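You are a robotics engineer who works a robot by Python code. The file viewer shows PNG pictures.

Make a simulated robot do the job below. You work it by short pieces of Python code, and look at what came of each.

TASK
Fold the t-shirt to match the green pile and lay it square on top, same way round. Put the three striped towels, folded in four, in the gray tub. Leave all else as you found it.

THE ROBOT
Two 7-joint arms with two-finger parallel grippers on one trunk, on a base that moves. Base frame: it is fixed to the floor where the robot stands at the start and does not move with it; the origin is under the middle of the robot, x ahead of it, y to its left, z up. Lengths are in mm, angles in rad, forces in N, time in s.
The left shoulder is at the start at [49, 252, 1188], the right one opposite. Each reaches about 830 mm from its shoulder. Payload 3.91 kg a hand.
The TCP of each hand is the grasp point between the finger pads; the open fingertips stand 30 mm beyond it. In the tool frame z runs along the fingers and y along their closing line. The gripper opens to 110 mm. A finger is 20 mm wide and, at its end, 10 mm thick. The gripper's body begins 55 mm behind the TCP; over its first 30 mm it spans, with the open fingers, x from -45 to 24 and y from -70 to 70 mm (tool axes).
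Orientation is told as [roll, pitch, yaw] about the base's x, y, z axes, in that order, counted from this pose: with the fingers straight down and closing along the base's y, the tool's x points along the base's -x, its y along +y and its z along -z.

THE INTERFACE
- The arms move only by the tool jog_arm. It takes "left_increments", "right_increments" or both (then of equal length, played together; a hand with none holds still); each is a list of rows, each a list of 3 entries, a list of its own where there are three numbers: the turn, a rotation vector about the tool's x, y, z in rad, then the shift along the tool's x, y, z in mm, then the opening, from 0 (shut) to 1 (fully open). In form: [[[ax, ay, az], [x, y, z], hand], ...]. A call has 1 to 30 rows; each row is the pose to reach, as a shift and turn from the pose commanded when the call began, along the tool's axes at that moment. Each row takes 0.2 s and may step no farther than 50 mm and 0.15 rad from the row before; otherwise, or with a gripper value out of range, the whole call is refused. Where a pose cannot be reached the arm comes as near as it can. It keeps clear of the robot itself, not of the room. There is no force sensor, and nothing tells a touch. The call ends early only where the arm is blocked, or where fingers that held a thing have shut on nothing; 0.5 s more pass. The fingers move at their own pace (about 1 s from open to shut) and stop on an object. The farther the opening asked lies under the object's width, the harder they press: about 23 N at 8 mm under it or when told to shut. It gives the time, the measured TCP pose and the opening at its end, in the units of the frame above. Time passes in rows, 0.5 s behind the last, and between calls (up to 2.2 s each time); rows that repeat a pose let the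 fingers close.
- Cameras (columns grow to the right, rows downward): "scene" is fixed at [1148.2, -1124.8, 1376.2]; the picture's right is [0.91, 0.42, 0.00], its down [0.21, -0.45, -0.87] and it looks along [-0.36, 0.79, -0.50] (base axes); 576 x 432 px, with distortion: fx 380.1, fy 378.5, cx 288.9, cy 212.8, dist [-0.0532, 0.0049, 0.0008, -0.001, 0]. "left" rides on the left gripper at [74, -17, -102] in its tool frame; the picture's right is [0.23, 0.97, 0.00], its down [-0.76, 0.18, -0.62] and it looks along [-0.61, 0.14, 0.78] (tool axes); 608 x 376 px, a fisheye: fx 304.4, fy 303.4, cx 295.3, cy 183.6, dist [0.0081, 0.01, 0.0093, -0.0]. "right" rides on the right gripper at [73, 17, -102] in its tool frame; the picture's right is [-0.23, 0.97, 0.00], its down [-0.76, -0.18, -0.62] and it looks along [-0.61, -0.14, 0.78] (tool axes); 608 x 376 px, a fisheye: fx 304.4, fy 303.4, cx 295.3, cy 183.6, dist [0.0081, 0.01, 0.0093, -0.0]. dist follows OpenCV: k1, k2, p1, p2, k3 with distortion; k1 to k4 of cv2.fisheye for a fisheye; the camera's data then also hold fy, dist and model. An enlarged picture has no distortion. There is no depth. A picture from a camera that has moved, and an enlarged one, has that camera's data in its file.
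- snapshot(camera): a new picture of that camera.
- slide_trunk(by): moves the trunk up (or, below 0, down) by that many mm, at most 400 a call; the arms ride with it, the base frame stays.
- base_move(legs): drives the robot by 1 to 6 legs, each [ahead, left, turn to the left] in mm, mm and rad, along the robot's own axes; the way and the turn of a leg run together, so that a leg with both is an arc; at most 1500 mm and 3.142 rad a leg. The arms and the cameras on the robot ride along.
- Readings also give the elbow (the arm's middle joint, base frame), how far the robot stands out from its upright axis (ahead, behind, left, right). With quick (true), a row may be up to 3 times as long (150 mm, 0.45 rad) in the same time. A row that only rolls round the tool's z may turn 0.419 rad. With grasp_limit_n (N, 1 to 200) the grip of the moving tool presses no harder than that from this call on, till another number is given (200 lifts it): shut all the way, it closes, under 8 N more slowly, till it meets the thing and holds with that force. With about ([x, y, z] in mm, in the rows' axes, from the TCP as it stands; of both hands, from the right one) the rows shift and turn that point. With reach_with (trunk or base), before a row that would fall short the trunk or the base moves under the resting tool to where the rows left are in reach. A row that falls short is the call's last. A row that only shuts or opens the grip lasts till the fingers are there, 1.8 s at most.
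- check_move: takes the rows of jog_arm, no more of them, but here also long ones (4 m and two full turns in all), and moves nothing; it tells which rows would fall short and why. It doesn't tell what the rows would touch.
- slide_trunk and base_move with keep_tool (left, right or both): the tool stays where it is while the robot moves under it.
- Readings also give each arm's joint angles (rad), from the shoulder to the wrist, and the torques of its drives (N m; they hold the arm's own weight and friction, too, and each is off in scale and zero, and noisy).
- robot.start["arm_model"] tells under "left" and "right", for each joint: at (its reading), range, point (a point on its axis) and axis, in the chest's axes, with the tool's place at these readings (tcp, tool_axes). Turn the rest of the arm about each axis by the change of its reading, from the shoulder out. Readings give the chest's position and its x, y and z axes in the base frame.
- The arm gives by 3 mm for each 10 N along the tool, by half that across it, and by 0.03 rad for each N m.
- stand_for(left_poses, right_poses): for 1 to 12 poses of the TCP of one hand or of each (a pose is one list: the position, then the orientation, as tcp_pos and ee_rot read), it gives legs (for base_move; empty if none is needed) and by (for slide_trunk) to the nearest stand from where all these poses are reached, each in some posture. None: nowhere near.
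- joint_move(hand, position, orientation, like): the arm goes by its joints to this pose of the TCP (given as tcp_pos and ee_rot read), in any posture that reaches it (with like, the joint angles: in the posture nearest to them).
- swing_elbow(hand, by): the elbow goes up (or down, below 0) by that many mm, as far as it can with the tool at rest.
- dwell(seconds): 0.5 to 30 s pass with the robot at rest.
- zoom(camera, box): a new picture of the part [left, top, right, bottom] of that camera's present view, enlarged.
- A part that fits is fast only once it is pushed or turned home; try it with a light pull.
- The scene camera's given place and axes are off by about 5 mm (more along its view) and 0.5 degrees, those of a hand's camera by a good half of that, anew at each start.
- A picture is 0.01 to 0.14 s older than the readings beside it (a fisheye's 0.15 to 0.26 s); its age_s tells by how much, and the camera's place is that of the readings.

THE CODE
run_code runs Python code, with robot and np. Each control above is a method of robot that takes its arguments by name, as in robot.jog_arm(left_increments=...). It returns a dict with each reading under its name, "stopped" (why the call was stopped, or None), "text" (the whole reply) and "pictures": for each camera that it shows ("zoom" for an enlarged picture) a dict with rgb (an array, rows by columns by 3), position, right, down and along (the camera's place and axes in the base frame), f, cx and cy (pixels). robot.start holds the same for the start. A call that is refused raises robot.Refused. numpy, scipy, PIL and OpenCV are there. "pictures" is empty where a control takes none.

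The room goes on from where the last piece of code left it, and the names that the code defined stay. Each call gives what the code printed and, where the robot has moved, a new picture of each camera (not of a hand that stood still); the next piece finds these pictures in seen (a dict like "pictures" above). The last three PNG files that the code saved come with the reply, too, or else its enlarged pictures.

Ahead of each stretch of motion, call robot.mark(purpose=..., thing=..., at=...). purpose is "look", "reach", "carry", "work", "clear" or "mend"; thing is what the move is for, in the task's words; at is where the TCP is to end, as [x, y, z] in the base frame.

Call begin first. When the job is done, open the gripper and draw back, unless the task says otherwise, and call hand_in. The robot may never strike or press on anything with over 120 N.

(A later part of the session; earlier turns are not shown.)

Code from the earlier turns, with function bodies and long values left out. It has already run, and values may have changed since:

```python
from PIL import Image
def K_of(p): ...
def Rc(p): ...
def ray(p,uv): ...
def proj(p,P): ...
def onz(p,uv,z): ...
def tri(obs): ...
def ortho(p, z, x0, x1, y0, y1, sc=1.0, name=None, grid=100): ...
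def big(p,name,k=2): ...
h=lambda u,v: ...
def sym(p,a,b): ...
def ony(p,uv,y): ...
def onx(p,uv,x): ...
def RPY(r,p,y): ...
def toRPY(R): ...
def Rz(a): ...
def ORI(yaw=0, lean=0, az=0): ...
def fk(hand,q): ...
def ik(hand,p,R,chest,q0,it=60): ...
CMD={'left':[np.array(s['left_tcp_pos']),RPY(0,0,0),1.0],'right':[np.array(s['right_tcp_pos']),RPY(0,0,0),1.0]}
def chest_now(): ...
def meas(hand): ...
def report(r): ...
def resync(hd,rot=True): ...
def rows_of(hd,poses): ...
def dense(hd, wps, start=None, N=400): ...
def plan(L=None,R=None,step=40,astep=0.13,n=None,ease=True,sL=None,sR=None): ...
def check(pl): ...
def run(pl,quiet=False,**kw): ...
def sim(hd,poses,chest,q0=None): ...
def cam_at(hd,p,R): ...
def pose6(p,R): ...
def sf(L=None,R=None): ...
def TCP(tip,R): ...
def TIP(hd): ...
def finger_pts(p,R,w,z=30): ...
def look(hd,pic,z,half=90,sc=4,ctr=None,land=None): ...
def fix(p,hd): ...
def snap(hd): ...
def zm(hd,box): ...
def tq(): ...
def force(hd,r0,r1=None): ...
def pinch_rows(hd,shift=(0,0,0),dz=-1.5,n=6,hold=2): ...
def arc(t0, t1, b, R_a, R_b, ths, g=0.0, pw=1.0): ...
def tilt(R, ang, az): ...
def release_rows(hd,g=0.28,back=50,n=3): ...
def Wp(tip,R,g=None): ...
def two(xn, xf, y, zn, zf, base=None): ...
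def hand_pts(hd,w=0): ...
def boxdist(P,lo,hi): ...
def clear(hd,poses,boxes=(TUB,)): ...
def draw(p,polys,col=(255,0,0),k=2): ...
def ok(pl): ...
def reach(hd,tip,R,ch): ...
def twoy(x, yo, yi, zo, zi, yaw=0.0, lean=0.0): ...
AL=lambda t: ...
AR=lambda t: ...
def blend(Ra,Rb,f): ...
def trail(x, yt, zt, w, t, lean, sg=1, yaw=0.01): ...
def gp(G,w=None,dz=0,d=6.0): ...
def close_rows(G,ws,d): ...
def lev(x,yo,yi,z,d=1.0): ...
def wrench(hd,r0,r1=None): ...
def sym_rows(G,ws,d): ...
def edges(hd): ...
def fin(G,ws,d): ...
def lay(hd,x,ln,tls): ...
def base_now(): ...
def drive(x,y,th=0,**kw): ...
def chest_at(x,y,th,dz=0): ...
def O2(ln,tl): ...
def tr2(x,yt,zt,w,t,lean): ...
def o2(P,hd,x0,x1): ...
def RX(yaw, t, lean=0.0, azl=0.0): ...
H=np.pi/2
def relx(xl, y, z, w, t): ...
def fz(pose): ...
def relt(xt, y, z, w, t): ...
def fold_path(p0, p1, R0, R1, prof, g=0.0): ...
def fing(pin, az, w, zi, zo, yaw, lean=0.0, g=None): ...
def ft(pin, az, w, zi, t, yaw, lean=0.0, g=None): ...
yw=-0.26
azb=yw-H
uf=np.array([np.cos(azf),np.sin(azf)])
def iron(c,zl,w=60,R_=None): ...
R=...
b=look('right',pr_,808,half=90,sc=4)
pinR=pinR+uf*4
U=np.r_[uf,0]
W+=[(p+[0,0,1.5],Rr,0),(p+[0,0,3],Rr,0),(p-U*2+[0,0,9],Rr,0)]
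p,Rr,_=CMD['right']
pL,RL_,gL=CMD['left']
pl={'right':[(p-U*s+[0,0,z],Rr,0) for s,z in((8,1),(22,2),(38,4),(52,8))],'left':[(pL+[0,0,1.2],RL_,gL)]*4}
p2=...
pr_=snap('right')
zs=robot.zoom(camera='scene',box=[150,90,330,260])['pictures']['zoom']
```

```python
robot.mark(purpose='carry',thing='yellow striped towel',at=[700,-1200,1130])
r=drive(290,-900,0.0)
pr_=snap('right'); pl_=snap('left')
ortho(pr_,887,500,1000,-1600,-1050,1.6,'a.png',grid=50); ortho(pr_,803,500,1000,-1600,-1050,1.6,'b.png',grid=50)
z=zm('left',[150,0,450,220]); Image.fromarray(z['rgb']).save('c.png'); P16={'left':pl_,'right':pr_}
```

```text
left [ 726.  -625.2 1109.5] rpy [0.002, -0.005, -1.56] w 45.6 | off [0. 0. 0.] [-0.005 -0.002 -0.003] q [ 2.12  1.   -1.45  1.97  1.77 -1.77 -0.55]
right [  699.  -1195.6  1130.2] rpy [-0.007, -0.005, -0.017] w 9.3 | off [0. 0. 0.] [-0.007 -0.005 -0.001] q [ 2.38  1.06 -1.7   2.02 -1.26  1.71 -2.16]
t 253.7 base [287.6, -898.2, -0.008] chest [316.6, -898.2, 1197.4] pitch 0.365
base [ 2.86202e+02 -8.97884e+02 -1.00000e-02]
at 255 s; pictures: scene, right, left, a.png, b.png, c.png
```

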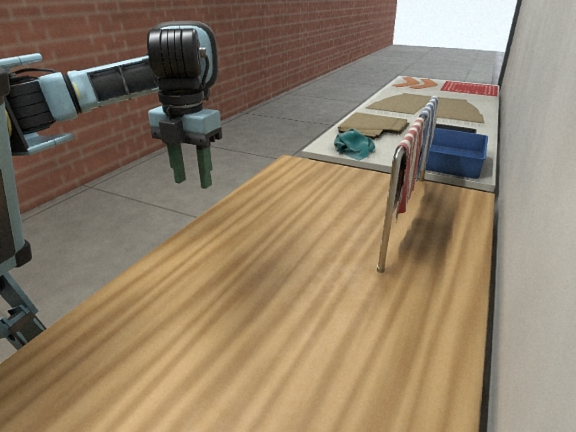

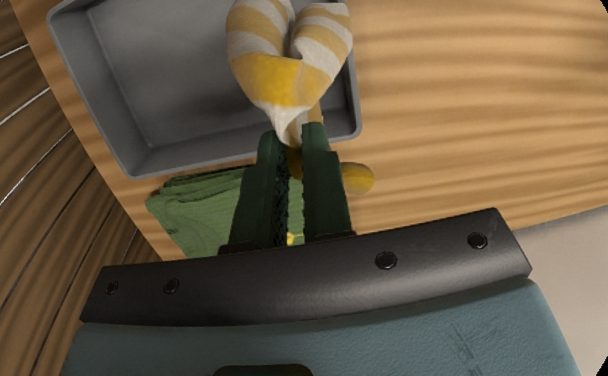

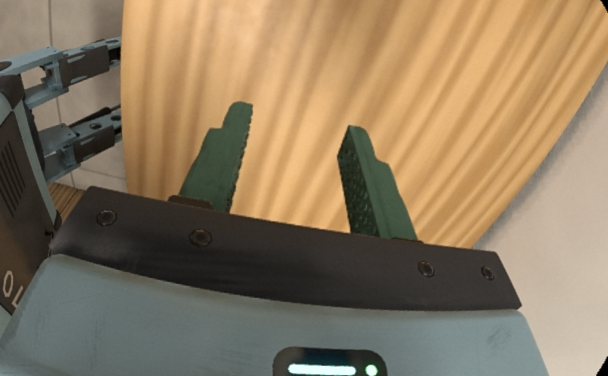

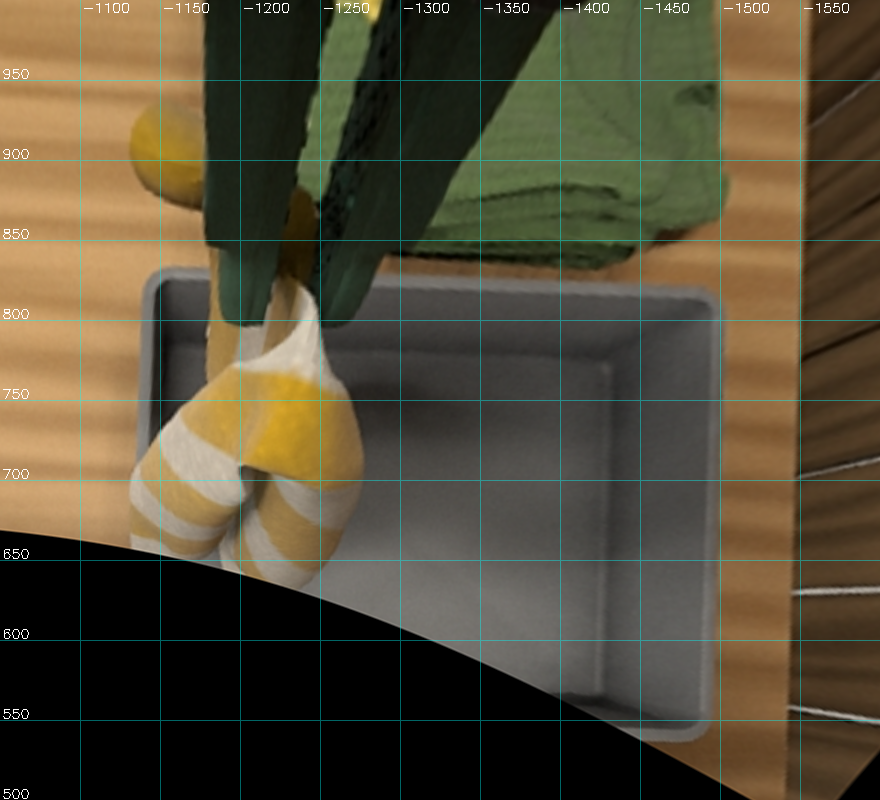

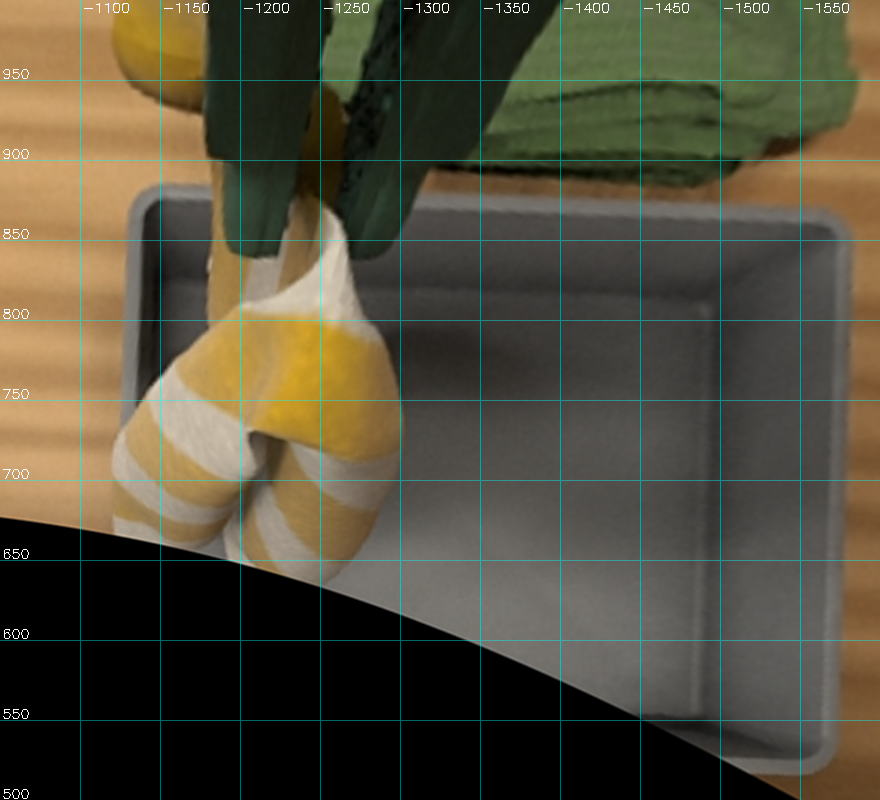

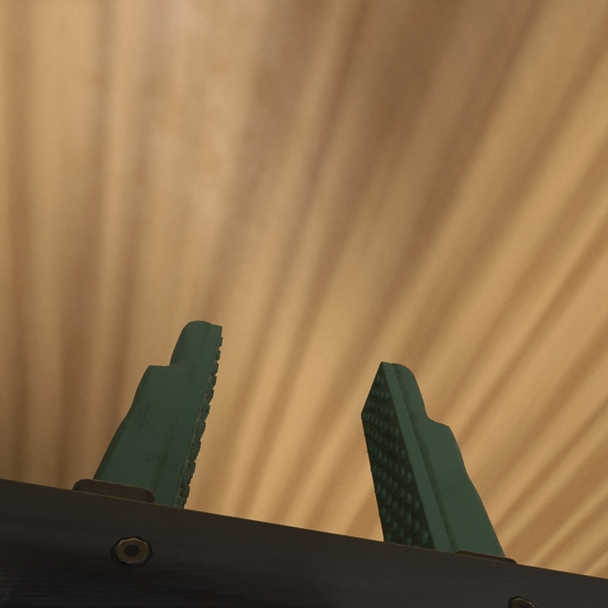

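```python
TUB=([533,-1512,700],[836,-1134,887])
def tubclear(hd,poses,rim=887,x0=552,x1=820,y0=-1494,y1=-1148):
    # least height of hand points above the rim among those outside the tub's inner outline
    o=[]
    for p,R_,*_ in poses:
        P=p+hand_pts(hd)@R_.T; dd=np.minimum.reduce([P[:,0]-x0,x1-P[:,0],P[:,1]-y0,y1-P[:,1]])
        o.append(np.hypot(np.maximum(dd,0),np.maximum(P[:,2]-rim,0)).min())
    return np.round(o)
yw=-0.035; azf=yw+H; azb=yw-H
def Rt(t): return tilt(ORI(yw),t,azf)
R=[Wp([745,-1192,1050],Rt(0.1),0),Wp([755,-1192,1008],Rt(0.15),0),Wp([754,-1230,980],Rt(0.25),0),Wp([752,-1290,940],Rt(0.35),0),Wp([750,-1345,885],Rt(0.4),0),Wp([749,-1380,842],Rt(0.4),0)]
pl=plan(R=R,step=26); print(tubclear('right',pl['right'])); ok(pl)
robot.mark(purpose='carry',thing='yellow striped towel',at=[749,-1392,870])
r=run(pl)
pr_=snap('right'); big(pr_,'a.png',2); ortho(pr_,810,540,860,-1520,-1120,2.4,'b.png',grid=50);
```

```text
[292. 275. 250. 224. 197. 176. 161. 145. 130. 114.  97.  79.  61.  46.
  28.  16.]
right hand would fall short: row 14, 15, 16 (row 14: joint 7 at its end (1 is at the shoulder); short by 6.0 mm and 0.0 rad; another posture of the arm reaches the last pose; with reach_with the robot looks for a place from which the rows are in reach)
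Traceback (most recent call last):
  File "code130", line 12, in <module>
    pl=plan(R=R,step=26); print(tubclear('right',pl['right'])); ok(pl)
                                                                ~~^^^^
  File "code42", line 3, in ok
    if 'every row is in reach' not in t: raise RuntimeError('not in reach')
                                         ^^^^^^^^^^^^^^^^^^^^^^^^^^^^^^^^^^
RuntimeError: not in reach
at 256 s; pictures: scene
```

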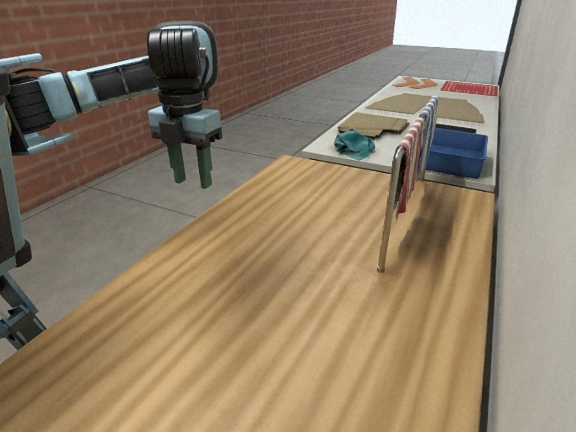

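```python
for ln,tm,dy in((0.15,0.4,0),(0.0,0.3,0),(0.15,0.3,0),(0.25,0.3,0),(0.1,0.3,-0.08)):
    def Rt(t,f=1): return tilt(ORI(yw+dy*f,ln*f,0),t*tm/0.4,azf)
    R=[Wp([745,-1192,1050],Rt(0.1,0),0),Wp([755,-1192,1008],Rt(0.15,0),0),Wp([754,-1230,980],Rt(0.25,0.2),0),Wp([752,-1290,940],Rt(0.35,0.6),0),Wp([750,-1345,885],Rt(0.4),0),Wp([749,-1380,842],Rt(0.4),0),Wp([749,-1395,820],Rt(0.35),0),Wp([749,-1415,820],Rt(0.1),0.4)]
    pl=plan(R=R,step=26); print(ln,tm,dy,tubclear('right',pl['right'])[-5:],check(pl)['text'][:150], sim('right',pl['right'],chest_now()))
```

```text
right hand would fall short: row 14, 15, 16, 17 (row 14: joint 7 at its end (1 is at the shoulder); short by 6.0 mm and 0.0 rad; another posture of the arm reaches the last pose; with reach_with the robot looks for a place from which the rows are in reach)
0.15 0.4 0 [28.  7.  0.  1.  6.] right hand would fall short: row 14, 15, 16, 17 (row 14: joint 7 at its end (1 is at the shoulder); short by 6.0 mm and 0.0 rad; another posture of th (np.float64(20.5), np.float64(0.01), array([ 0.8821585 ,  1.23653171, -0.6905909 ,  1.53745418, -1.78246528,
        1.25121628, -2.94718225]))
right hand would fall short: row 15, 16 (row 15: joint 7 at its end (1 is at the shoulder); short by 6.0 mm and 0.0 rad; another posture of the arm reaches the last pose; with reach_with the robot looks for a place from which the rows are in reach)
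0.0 0.3 0 [46. 26.  9.  7. 13.] right hand would fall short: row 15, 16 (row 15: joint 7 at its end (1 is at the shoulder); short by 6.0 mm and 0.0 rad; another posture of the arm re (np.float64(14.2), np.float64(0.01), array([ 1.22518921,  1.2035719 , -1.06854425,  1.42396228, -1.70793416,
        1.35374523, -2.95379144]))
every row is in reach
0.15 0.3 0 [51. 27.  8.  5.  9.] every row is in reach (np.float64(7.1), np.float64(0.01), array([ 0.96624714,  1.26247238, -0.81348301,  1.55293513, -1.77900751,
        1.21876448, -2.91518853]))
every row is in reach
0.25 0.3 0 [50. 27.  8.  6.  6.] every row is in reach (np.float64(3.6), np.float64(0.01), array([ 1.05101719,  1.35468355, -1.00373915,  1.62593467, -1.74759741,
        1.01613865, -2.86640766]))
every row is in reach
0.1 0.3 -0.08 [50. 25.  5.  7. 11.] every row is in reach (np.float64(0.5), np.float64(0.01), array([ 1.79501472,  1.28985884, -1.85824182,  1.51256012, -1.52819877,
        1.03078971, -2.82889927]))
at 256 s; pictures: scene
```

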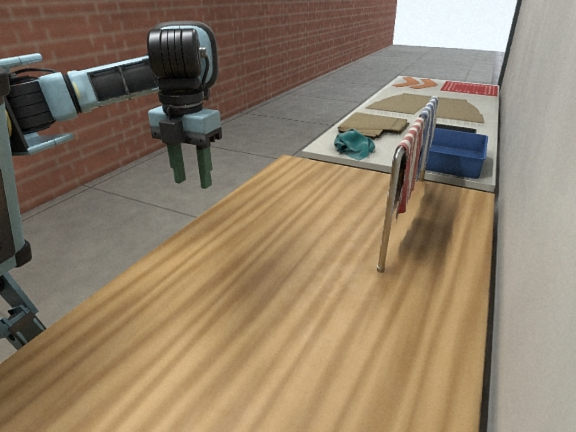

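```python
ln,tm,dy=0.08,0.3,-0.07
def Rt(t,f=1): return tilt(ORI(yw+dy*f,ln*f,0),t*tm/0.4,azf)
R=[Wp([745,-1190,1050],Rt(0.1,0),0),Wp([755,-1190,1008],Rt(0.15,0),0),Wp([754,-1226,980],Rt(0.25,0.2),0),Wp([752,-1284,940],Rt(0.35,0.6),0),Wp([750,-1338,885],Rt(0.4),0),Wp([749,-1370,842],Rt(0.4),0)]
pl=plan(R=R,step=26); print(tubclear('right',pl['right'])); ok(pl)
robot.mark(purpose='carry',thing='yellow striped towel',at=[749,-1385,855])
r=run(pl)
pr_=snap('right'); big(pr_,'a.png',2); ortho(pr_,810,540,860,-1520,-1120,2.4,'b.png',grid=50);
```

```text
[292. 277. 253. 228. 202. 182. 168. 153. 139. 124. 109.  93.  77.  62.
  43.  32.]
every row is in reach
left [ 726.  -625.5 1109.5] rpy [0.002, -0.005, -1.56] w 45.6 | off [ 0.  -0.3  0. ] [-0.005 -0.002 -0.003] q [ 2.11  1.   -1.46  1.97  1.77 -1.77 -0.55]
right [  747.2 -1381.1   871.3] rpy [0.297, -0.061, -0.124] w 9.3 | off [ 0.9 -2.3  0.8] [-0.012 -0.004  0.001] q [ 1.82  1.3  -1.84  1.51 -1.28  1.04 -2.95]
t 259.8 base [287.5, -898.3, -0.008] chest [315.9, -898.2, 1198.4] pitch 0.362
at 260 s; pictures: scene, right, a.png, b.png
```

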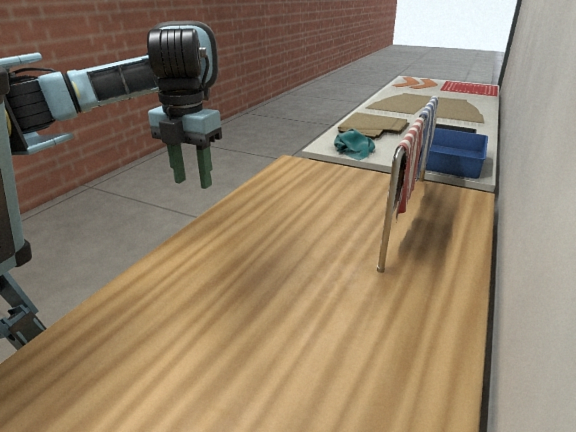

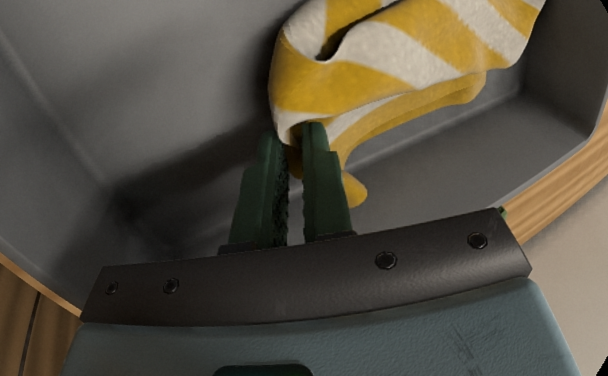

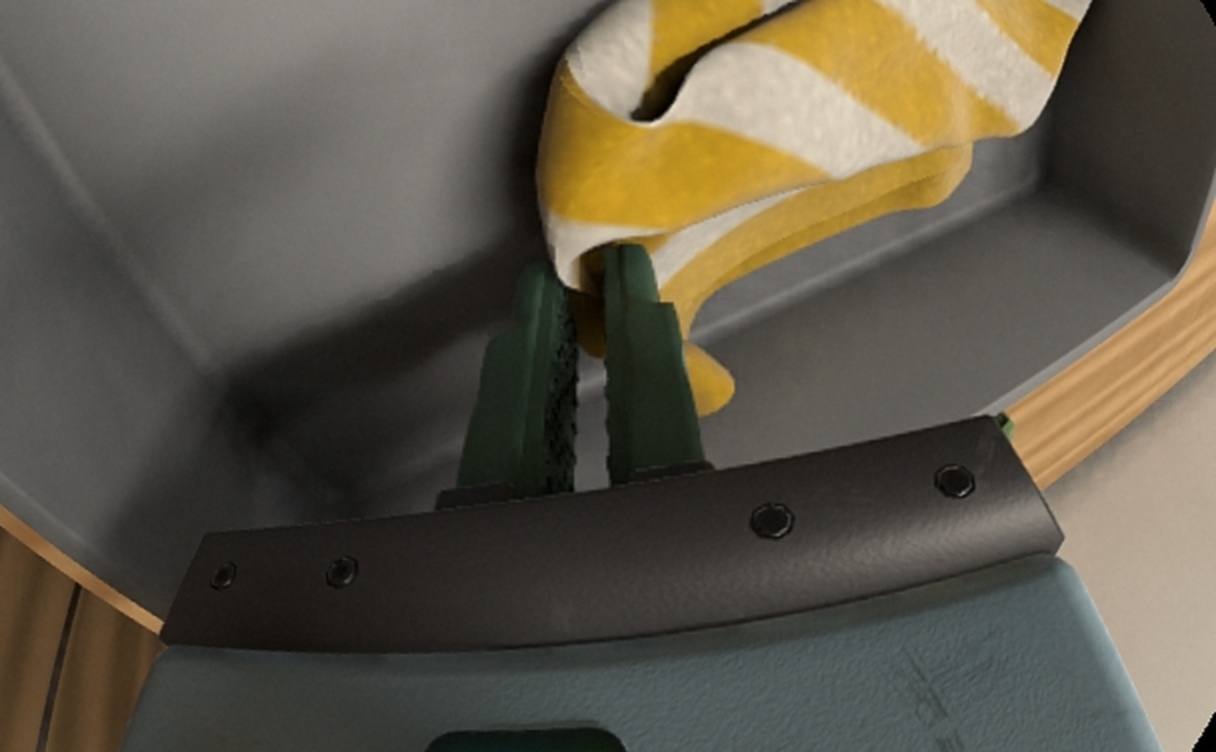

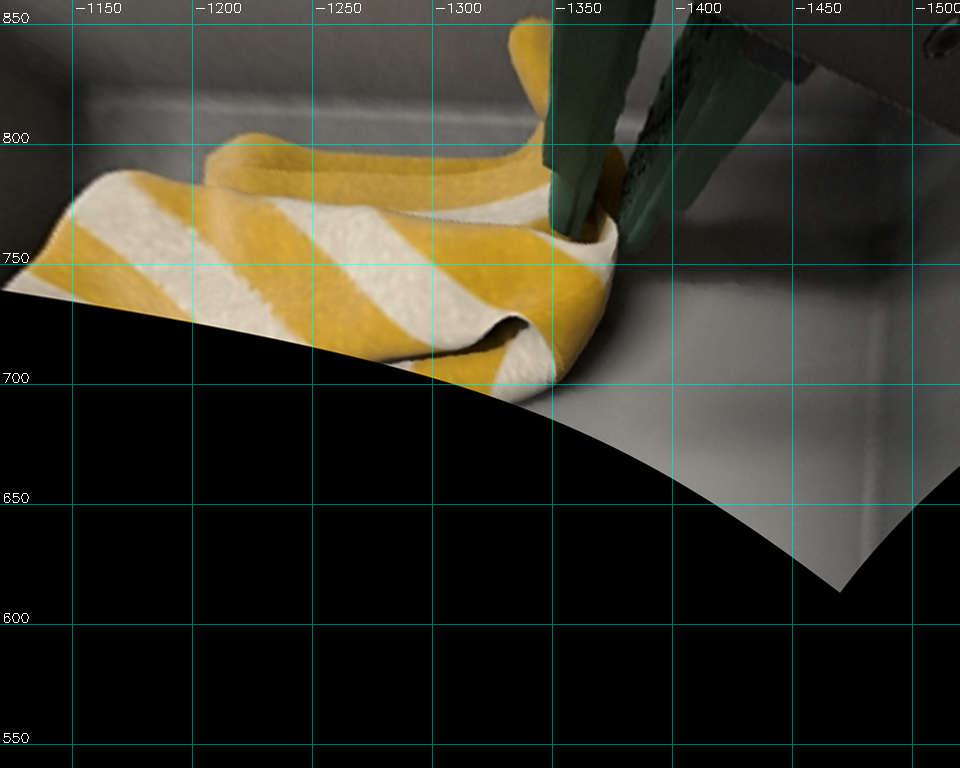

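```python
y2=-0.13; ab=y2-H
W=[Wp([749,-1379,830],tilt(ORI(y2+0.01,0.08,0),0.27,y2+H),0),ft((749,-1380),ab,9,820,-0.22,y2,0.08,g=0),ft((749,-1380),ab,22,817,-0.16,y2,0.08),ft((749,-1380),ab,36,816,-0.08,y2,0.08),ft((749,-1386),ab,42,816,0.0,y2,0.08),ft((748,-1398),ab,42,816,0.05,y2,0.08),ft((747,-1410),ab,42,818,0.08,y2,0.08)]
p2=plan(R=[Wp([745,-1428,880],ORI(-0.16,0.02,0),0.45),Wp([720,-1370,985],ORI(-0.16,-0.3,0),0.6)],sR=W[-1],step=36)
pl={'right':W+p2['right']}; print(tubclear('right',pl['right'])); ok(pl)
robot.mark(purpose='clear',thing='yellow striped towel',at=[730,-1370,1013])
r=run(pl)
pr_=snap('right'); big(pr_,'a.png',2); ortho(pr_,810,540,860,-1520,-1120,2.4,'b.png',grid=50);
```

```text
[ 21.  18.  17.  19.  22.  22.  22.  36.  64.  93. 118. 138. 156. 164.]
every row is in reach
left [ 726.  -625.6 1109.7] rpy [0.002, -0.007, -1.56] w 45.6 | off [ 0.  -0.4  0.2] [-0.007 -0.002 -0.003] q [ 2.13  1.   -1.45  1.97  1.78 -1.78 -0.54]
right [  729.2 -1370.8  1015. ] rpy [-0.058, 0.291, -0.168] w 64.2 | off [ 0.3 -0.8  1.3] [-0.009 -0.004  0.002] q [ 2.19  1.16 -1.88  1.54 -1.38  1.78 -2.63]
t 263.2 base [287.5, -898.3, -0.008] chest [317.8, -898.2, 1194.6] pitch 0.371
at 263 s; pictures: scene, right, a.png, b.png
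```

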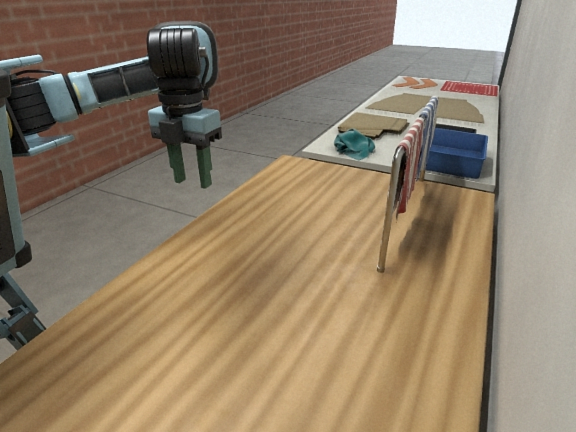

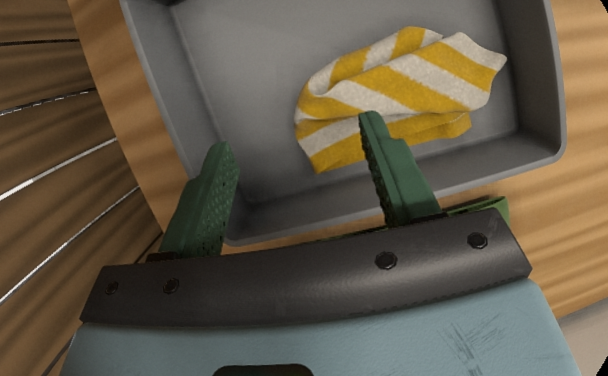

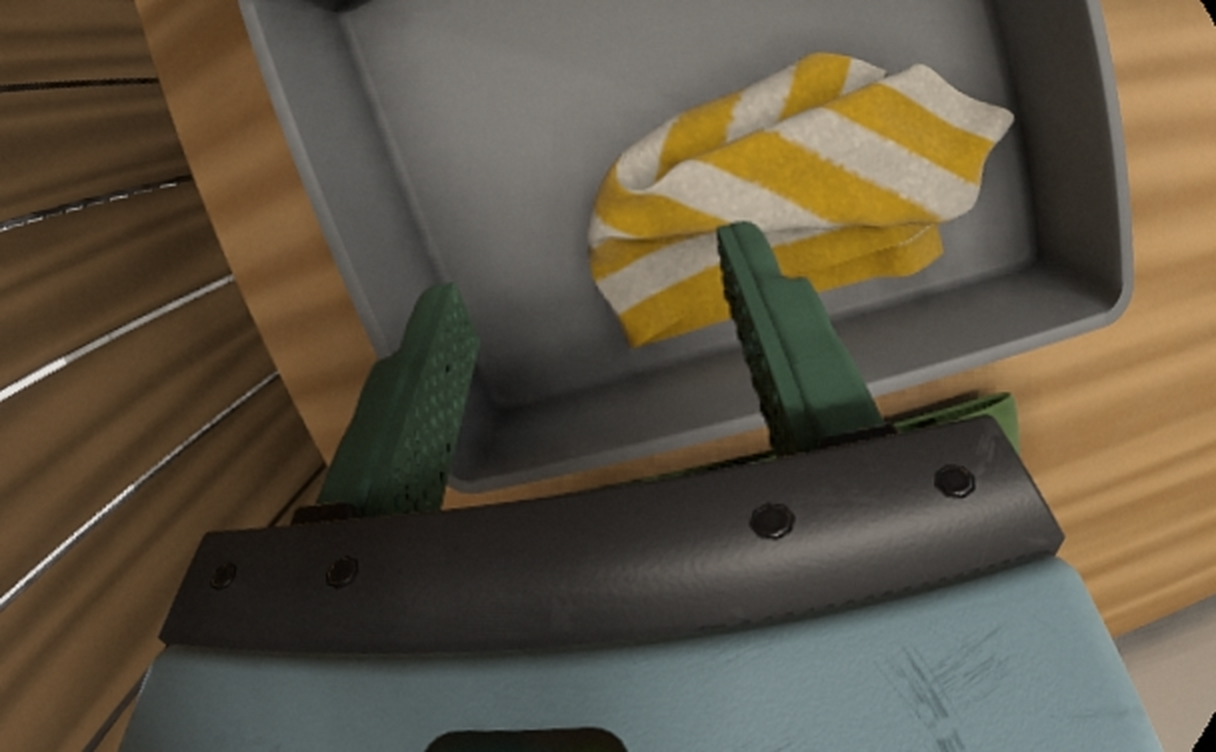

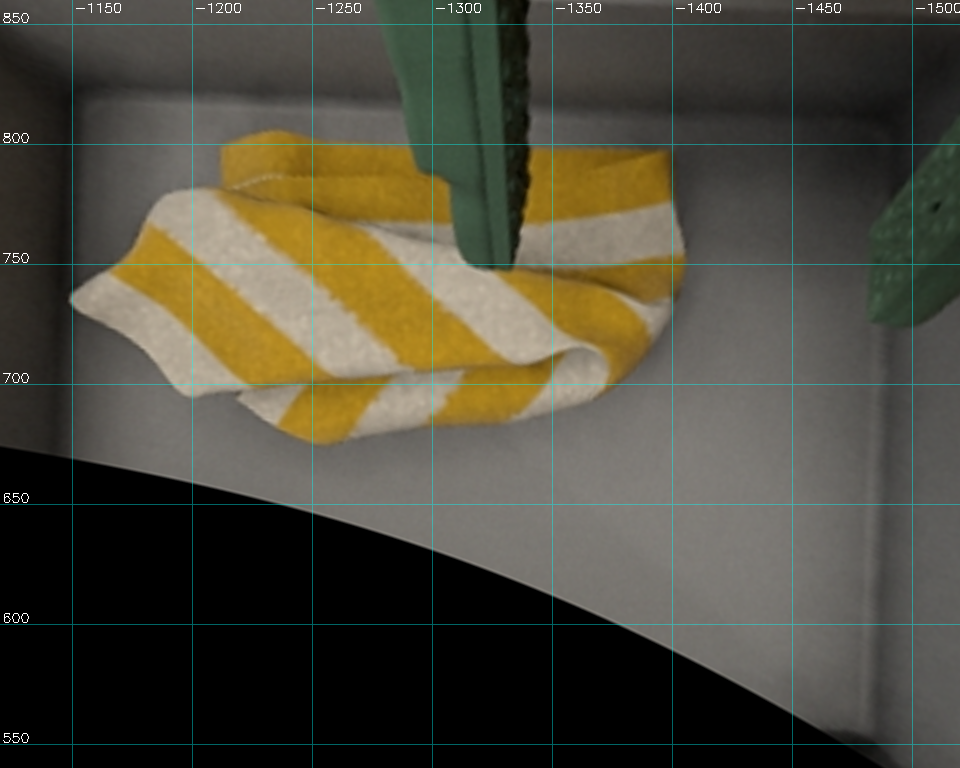

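```python
Y1=zm('right',[285,0,525,200]); Image.fromarray(Y1['rgb']).save('a.png'); PY1=pr_
print(Y1['rgb'].shape, Y1['position'])
```

```text
(608, 608, 3) [  687.98492 -1339.67761  1132.28619]
at 263 s; pictures: a.png
```

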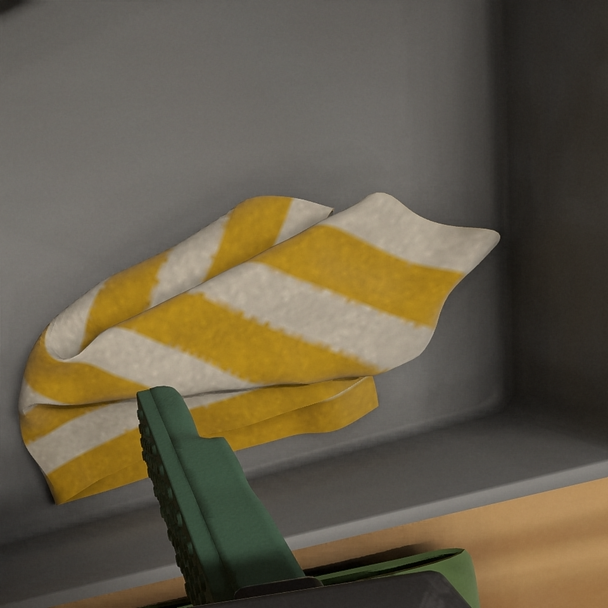

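```python
robot.mark(purpose='mend',thing='yellow striped towel',at=[740,-1390,1000])
R=[Wp([745,-1200,1000],ORI(-0.08,-0.1,0),0.5),Wp([757,-1000,975],ORI(-0.035,0.0,0),0.45)]
L=[Wp([757,-815,975],ORI(-0.035,0.0,0),0.45)]
pl=plan(L=L,R=R,step=46,astep=0.145); print(len(pl['left'])); ok(pl); r=run(pl)
PY2={'right':snap('right')}
r=drive(280,-1295,0.0)
pr_=snap('right'); pl_=snap('left'); PY3={'left':pl_,'right':pr_}
a=ortho(pl_,808,640,860,-1440,-1120,2.4,grid=20); b=ortho(pr_,806,640,860,-1440,-1120,2.4,grid=20)
Image.fromarray(np.vstack([a,b])).save('a.png'); big(pl_,'b.png',2); big(pr_,'c.png',2)
```

```text
12
every row is in reach
left [ 756.6 -816.2 1006.2] rpy [-0.003, 0.0, -0.039] w 48.7 | off [-0.4 -1.2  1.2] [-0.003  0.    -0.004] q [ 1.98  0.47 -1.61  1.77  1.61 -1.54  1.27]
right [  757.7 -1001.1  1004.3] rpy [-0.003, 0.0, -0.038] w 49.0 | off [ 0.7 -1.1 -0.7] [-0.003  0.    -0.003] q [ 2.1   0.48 -1.76  1.78 -1.45  1.43 -1.84]
t 266.2 base [287.5, -898.3, -0.008] chest [316.6, -898.3, 1197.3] pitch 0.365
left [  750.2 -1195.5  1006.2] rpy [-0.005, 0.0, -0.025] w 48.7 | off [0. 0. 0.] [-0.005  0.    -0.004] q [ 1.98  0.47 -1.61  1.77  1.61 -1.54  1.27]
right [  754.  -1380.8  1004.3] rpy [-0.003, 0.0, -0.024] w 49.0 | off [0. 0. 0.] [-0.003  0.    -0.003] q [ 2.1   0.48 -1.76  1.78 -1.45  1.43 -1.84]
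t 270.3 base [284.8, -1284.4, 0.003] chest [311.4, -1284.1, 1197.3] pitch 0.365
base [ 2.810000e+02 -1.284203e+03  3.000000e-03]
at 270 s; pictures: scene, right, left, a.png, b.png, c.png
```

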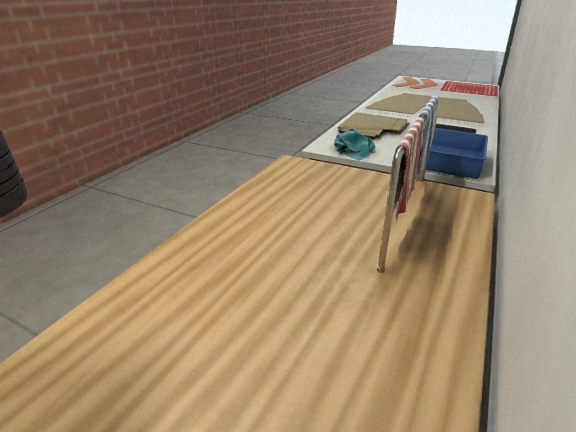

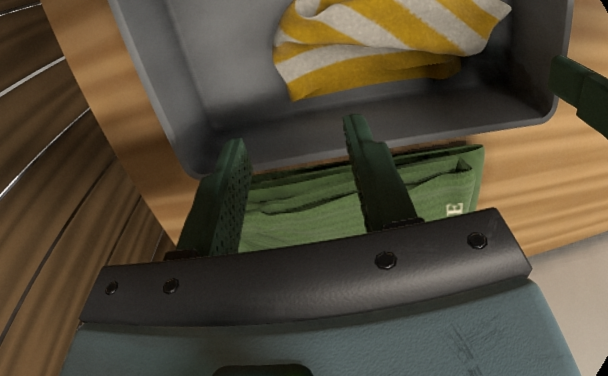

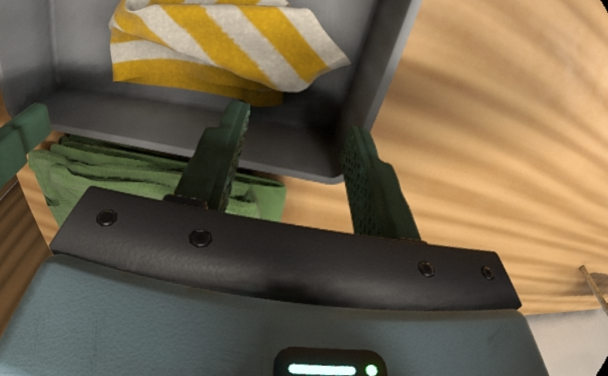

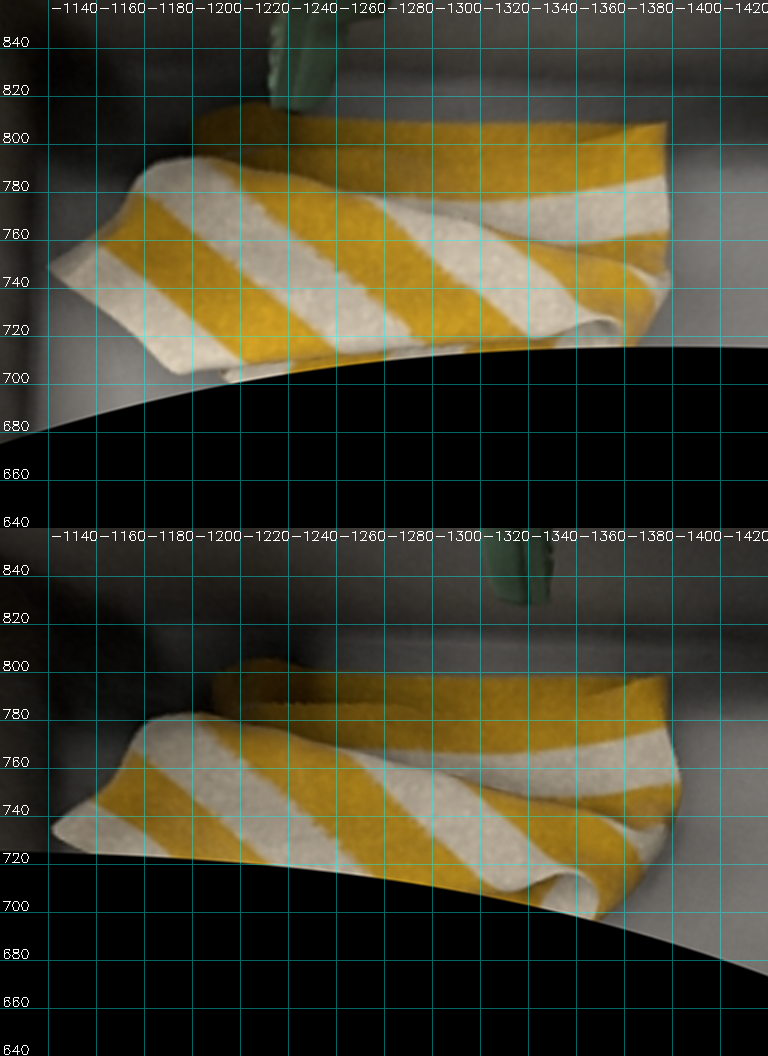

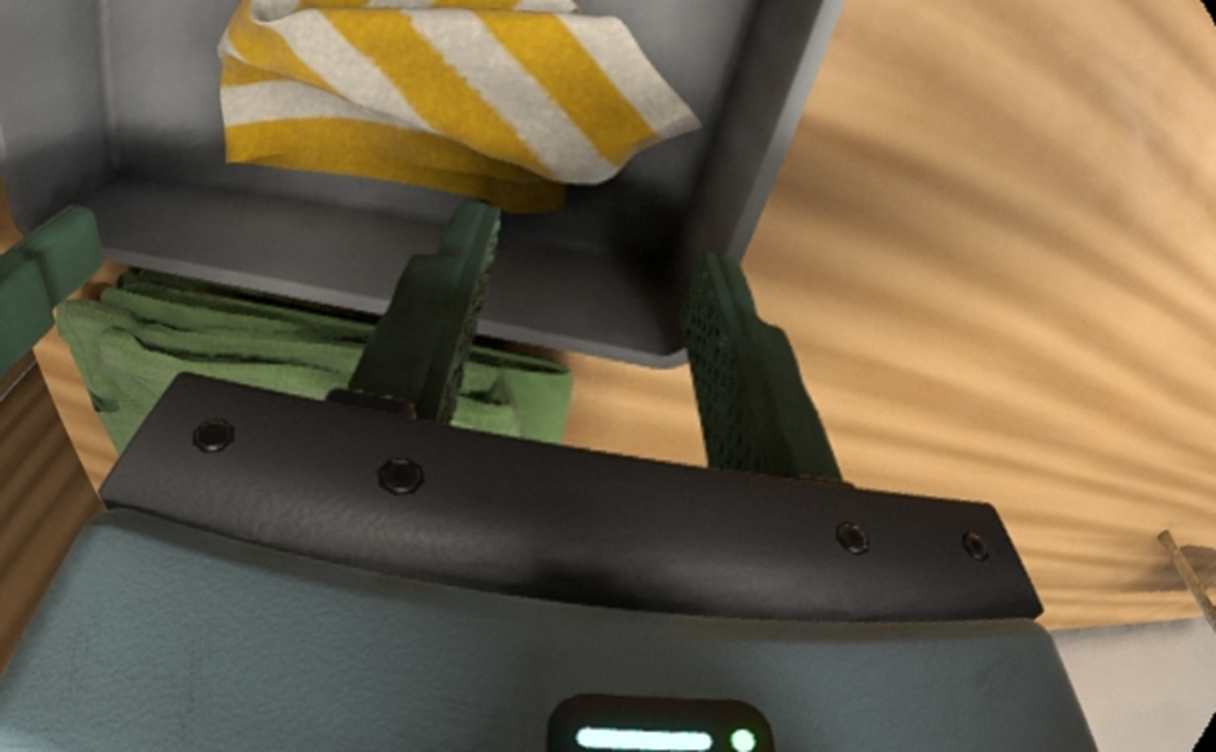

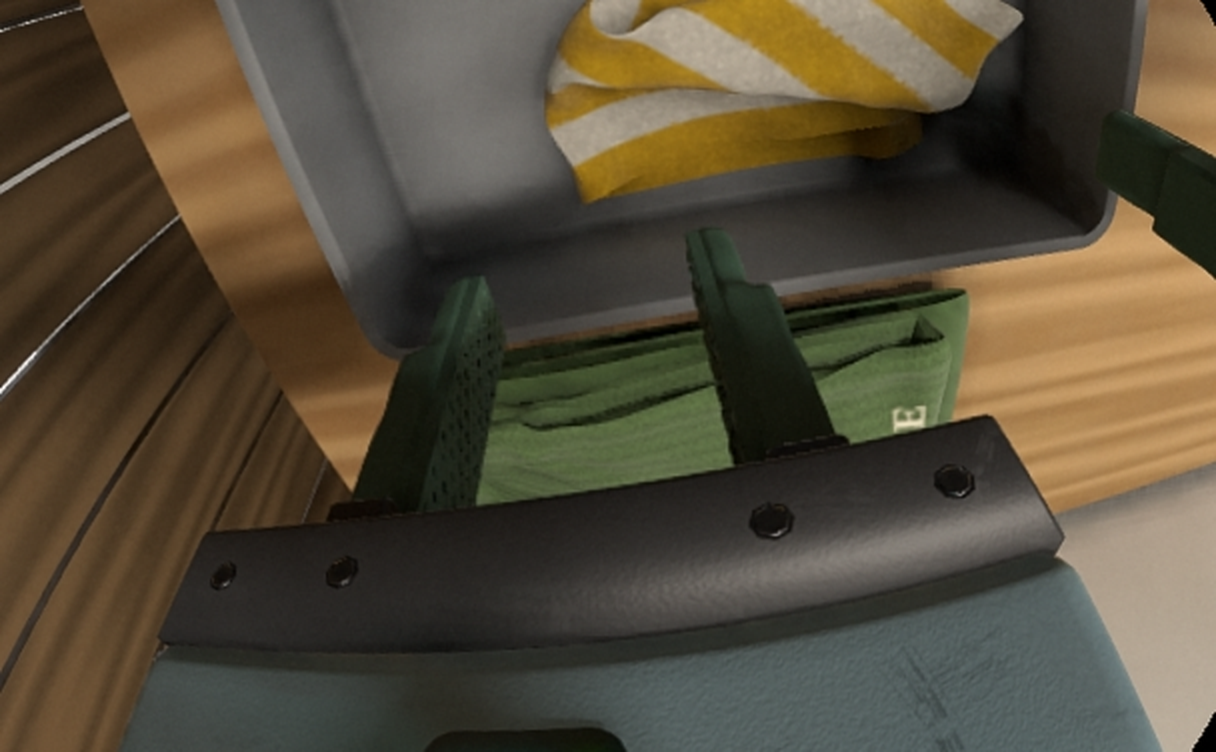

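```python
zl=zm('left',[215,30,355,130]); zr=zm('right',[400,0,520,100])
def bright(a,g=0.6): return (255*(a/255.)**g).astype(np.uint8)
Image.fromarray(bright(zl['rgb'])).save('a.png'); Image.fromarray(bright(zr['rgb'])).save('b.png')
a=ortho(pl_,885,700,880,-1520,-1100,2.2,grid=20); b=ortho(pr_,885,700,880,-1520,-1100,2.2,grid=20)
Image.fromarray(bright(np.vstack([a,b]))).save('c.png')
```

```text
at 270 s; pictures: a.png, b.png, c.png
```

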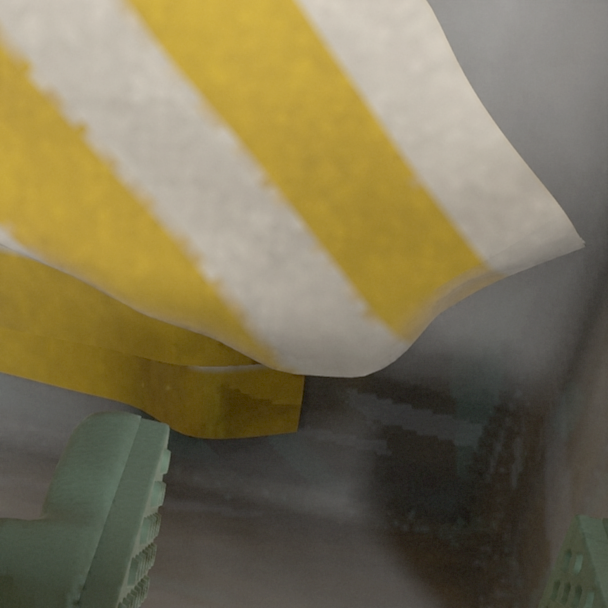

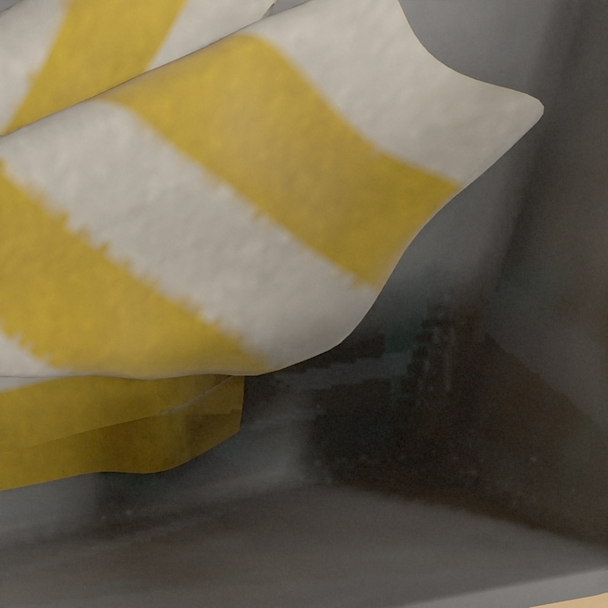

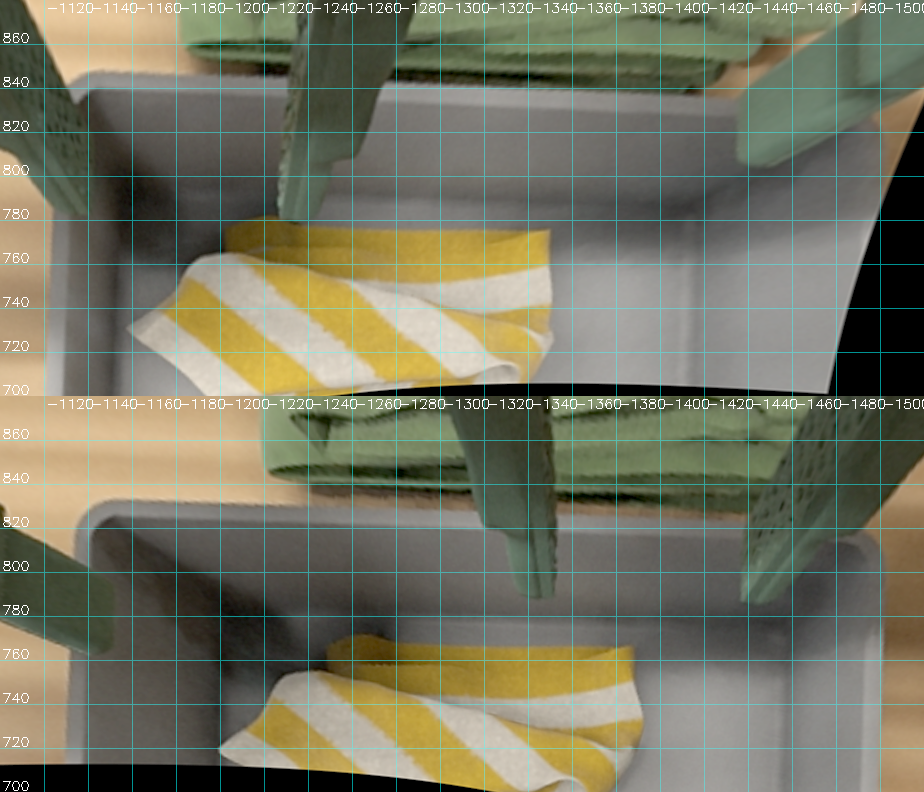

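```python
yw=-0.02; azf=yw+H; azb=yw-H
RB=dict(x0=552,x1=822,y0=-1490,y1=-1141,rim=885); LB=dict(x0=564,x1=838,y0=-1481,y1=-1132,rim=885)
pinR=(786,-1361); pinL=(810,-1250)
R=[fing((780,-1361),azb,46,880,878,yw,0.1),fing(pinR,azb,46,825,823,yw,0.14)]
L=[fing((795,-1248),azf,58,880,878,yw,0.12),fing(pinL,azf,58,825,823,yw,0.2)]
pl=plan(L=L,R=R,step=36); print(tubclear('right',pl['right'],**RB),tubclear('left',pl['left'],**LB)); ok(pl)
robot.mark(purpose='mend',thing='yellow striped towel',at=[float(v) for v in R[-1][0]])
r0=run(pl)
pr_=snap('right'); pl_=snap('left')
a=look('left',pl_,806,half=70,sc=4); b=look('right',pr_,805,half=70,sc=4)
Image.fromarray(bright(np.hstack([a,b]))).save('a.png'); Image.fromarray(bright(pl_['rgb'])).resize((1216,752)).save('b.png')
```

```text
[161. 132. 102.  72.  43.  28.] [162. 132. 101.  69.  37.  23.]
every row is in reach
left [  805.  -1221.5   856. ] rpy [-0.04, -0.197, -0.018] w 57.7 | off [ 0.4 -1.6  0.6] [-0.005  0.003 -0.006] q [ 1.75  0.36 -1.76  1.56  1.21 -1.22  1.27]
right [  781.  -1386.    855.6] rpy [0.042, -0.136, -0.025] w 46.2 | off [-0.3 -0.8  0.5] [-0.002  0.004  0.001] q [ 1.85  0.46 -1.9   1.69 -1.83  1.14 -1.8 ]
t 272.0 base [284.8, -1284.7, 0.003] chest [311.4, -1285.0, 1197.0] pitch 0.365
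at 272 s; pictures: scene, right, left, a.png, b.png
```

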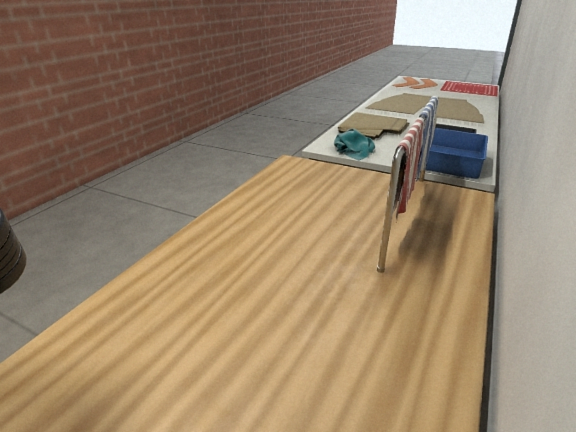

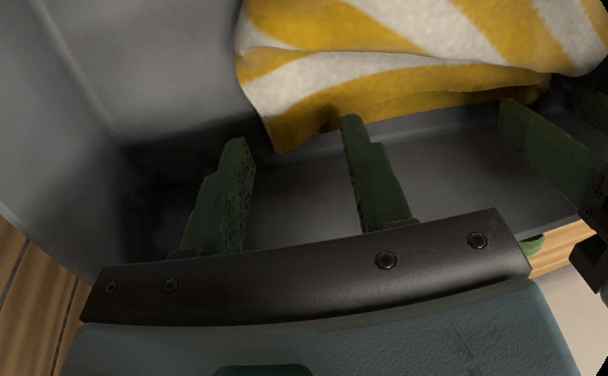

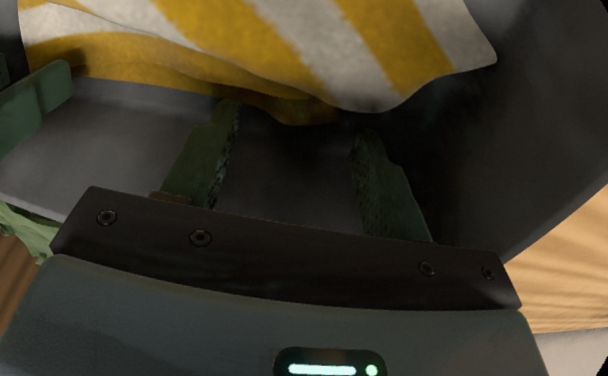

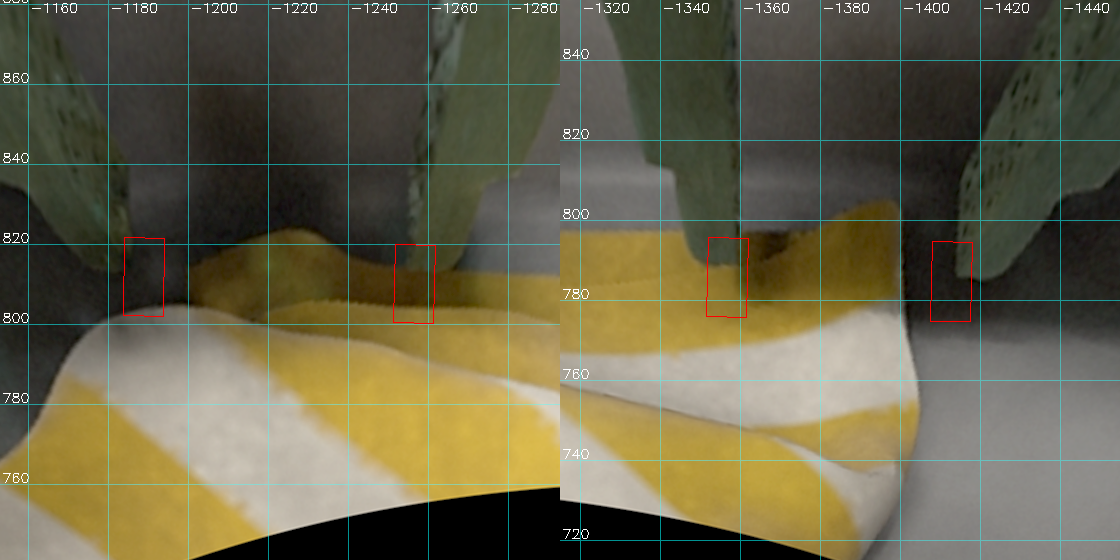

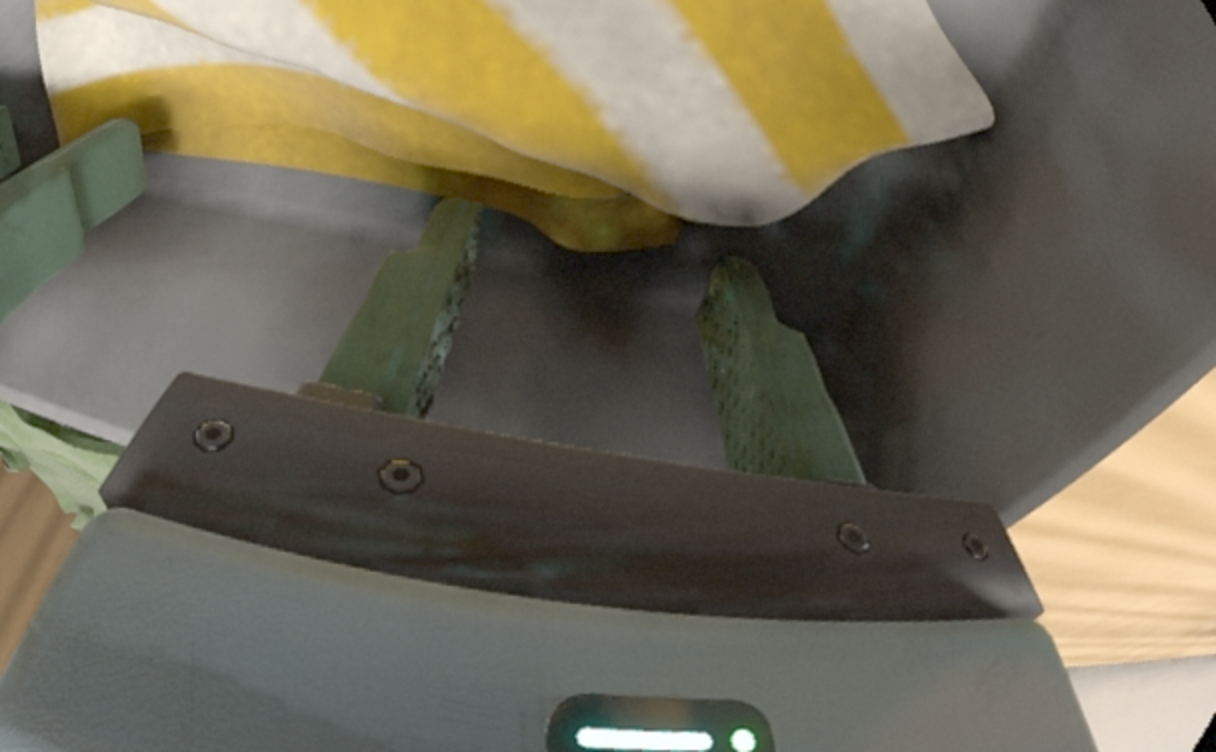

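```python
pinR=(780,-1360)
R=[fing(pinR,azb,46,812,810.5,yw,0.12),fing(pinR,azb,46,802,800.5,yw,0.1)]
L=[fing((812,-1250),azf,58,816,814,yw,0.2),fing((812,-1250),azf,58,810,807,yw,0.18)]
pl=plan(L=L,R=R,n=3); r=run(pl); print(edges('right'),force('right',r0),edges('left'),force('left',r0))
W=[fing((x,-1250),azf,58,810,807,yw,ln) for x,ln in((803,0.14),(792,0.08),(783,0.04),(786,0.04))]
pl={'left':W}; print(tubclear('left',W,**LB)); ok(pl); r=run(pl); print(edges('left'),force('left',r0))
pr_=snap('right'); pl_=snap('left')
a=look('left',pl_,806,half=70,sc=4); b=look('right',pr_,805,half=70,sc=4)
Image.fromarray(bright(np.hstack([a,b]))).save('a.png'); Image.fromarray(bright(pl_['rgb'])).resize((1216,752)).save('b.png'); Image.fromarray(bright(pr_['rgb'])).resize((1216,752)).save('c.png')
```

```text
left [  807.1 -1221.2   840.2] rpy [-0.054, -0.185, -0.014] w 57.7 | off [-0.1 -1.8  0.4] [-0.001 -0.005 -0.004] q [ 1.71  0.35 -1.76  1.52  1.21 -1.18  1.25]
right [  776.3 -1385.2   833.5] rpy [0.037, -0.101, -0.024] w 46.2 | off [-0.2 -1.3  1.4] [ 0.004 -0.001 -0.   ] q [ 1.82  0.44 -1.92  1.64 -1.81  1.12 -1.82]
t 272.9 base [284.8, -1284.7, 0.003] chest [310.9, -1285.0, 1197.5] pitch 0.364
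[(-1412, 801.4), (-1356, 803.5)] [0.2 0.6 2.9] [(-1257, 810.4), (-1189, 806.9)] [ 0.1 -0.1 -0.5]
[12. 11. 13. 11.]
every row is in reach
left [  784.8 -1220.8   838.5] rpy [-0.054, -0.042, -0.023] w 57.7 | off [-0.6 -1.3 -0.3] [-0.002 -0.002 -0.005] q [ 1.71  0.35 -1.75  1.5   1.35 -1.24  1.18]
right [  776.2 -1385.2   833.3] rpy [0.038, -0.101, -0.024] w 46.2 | off [-0.3 -1.3  1.2] [ 0.005 -0.001 -0.   ] q [ 1.82  0.44 -1.92  1.64 -1.81  1.12 -1.82]
t 274.0 base [284.8, -1284.7, 0.003] chest [311.2, -1284.9, 1197.7] pitch 0.364
[(-1256, 809.7), (-1189, 806.1)] [ 1.1 -0.3 -1.3]
at 274 s; pictures: scene, right, left, a.png, b.png, c.png
```

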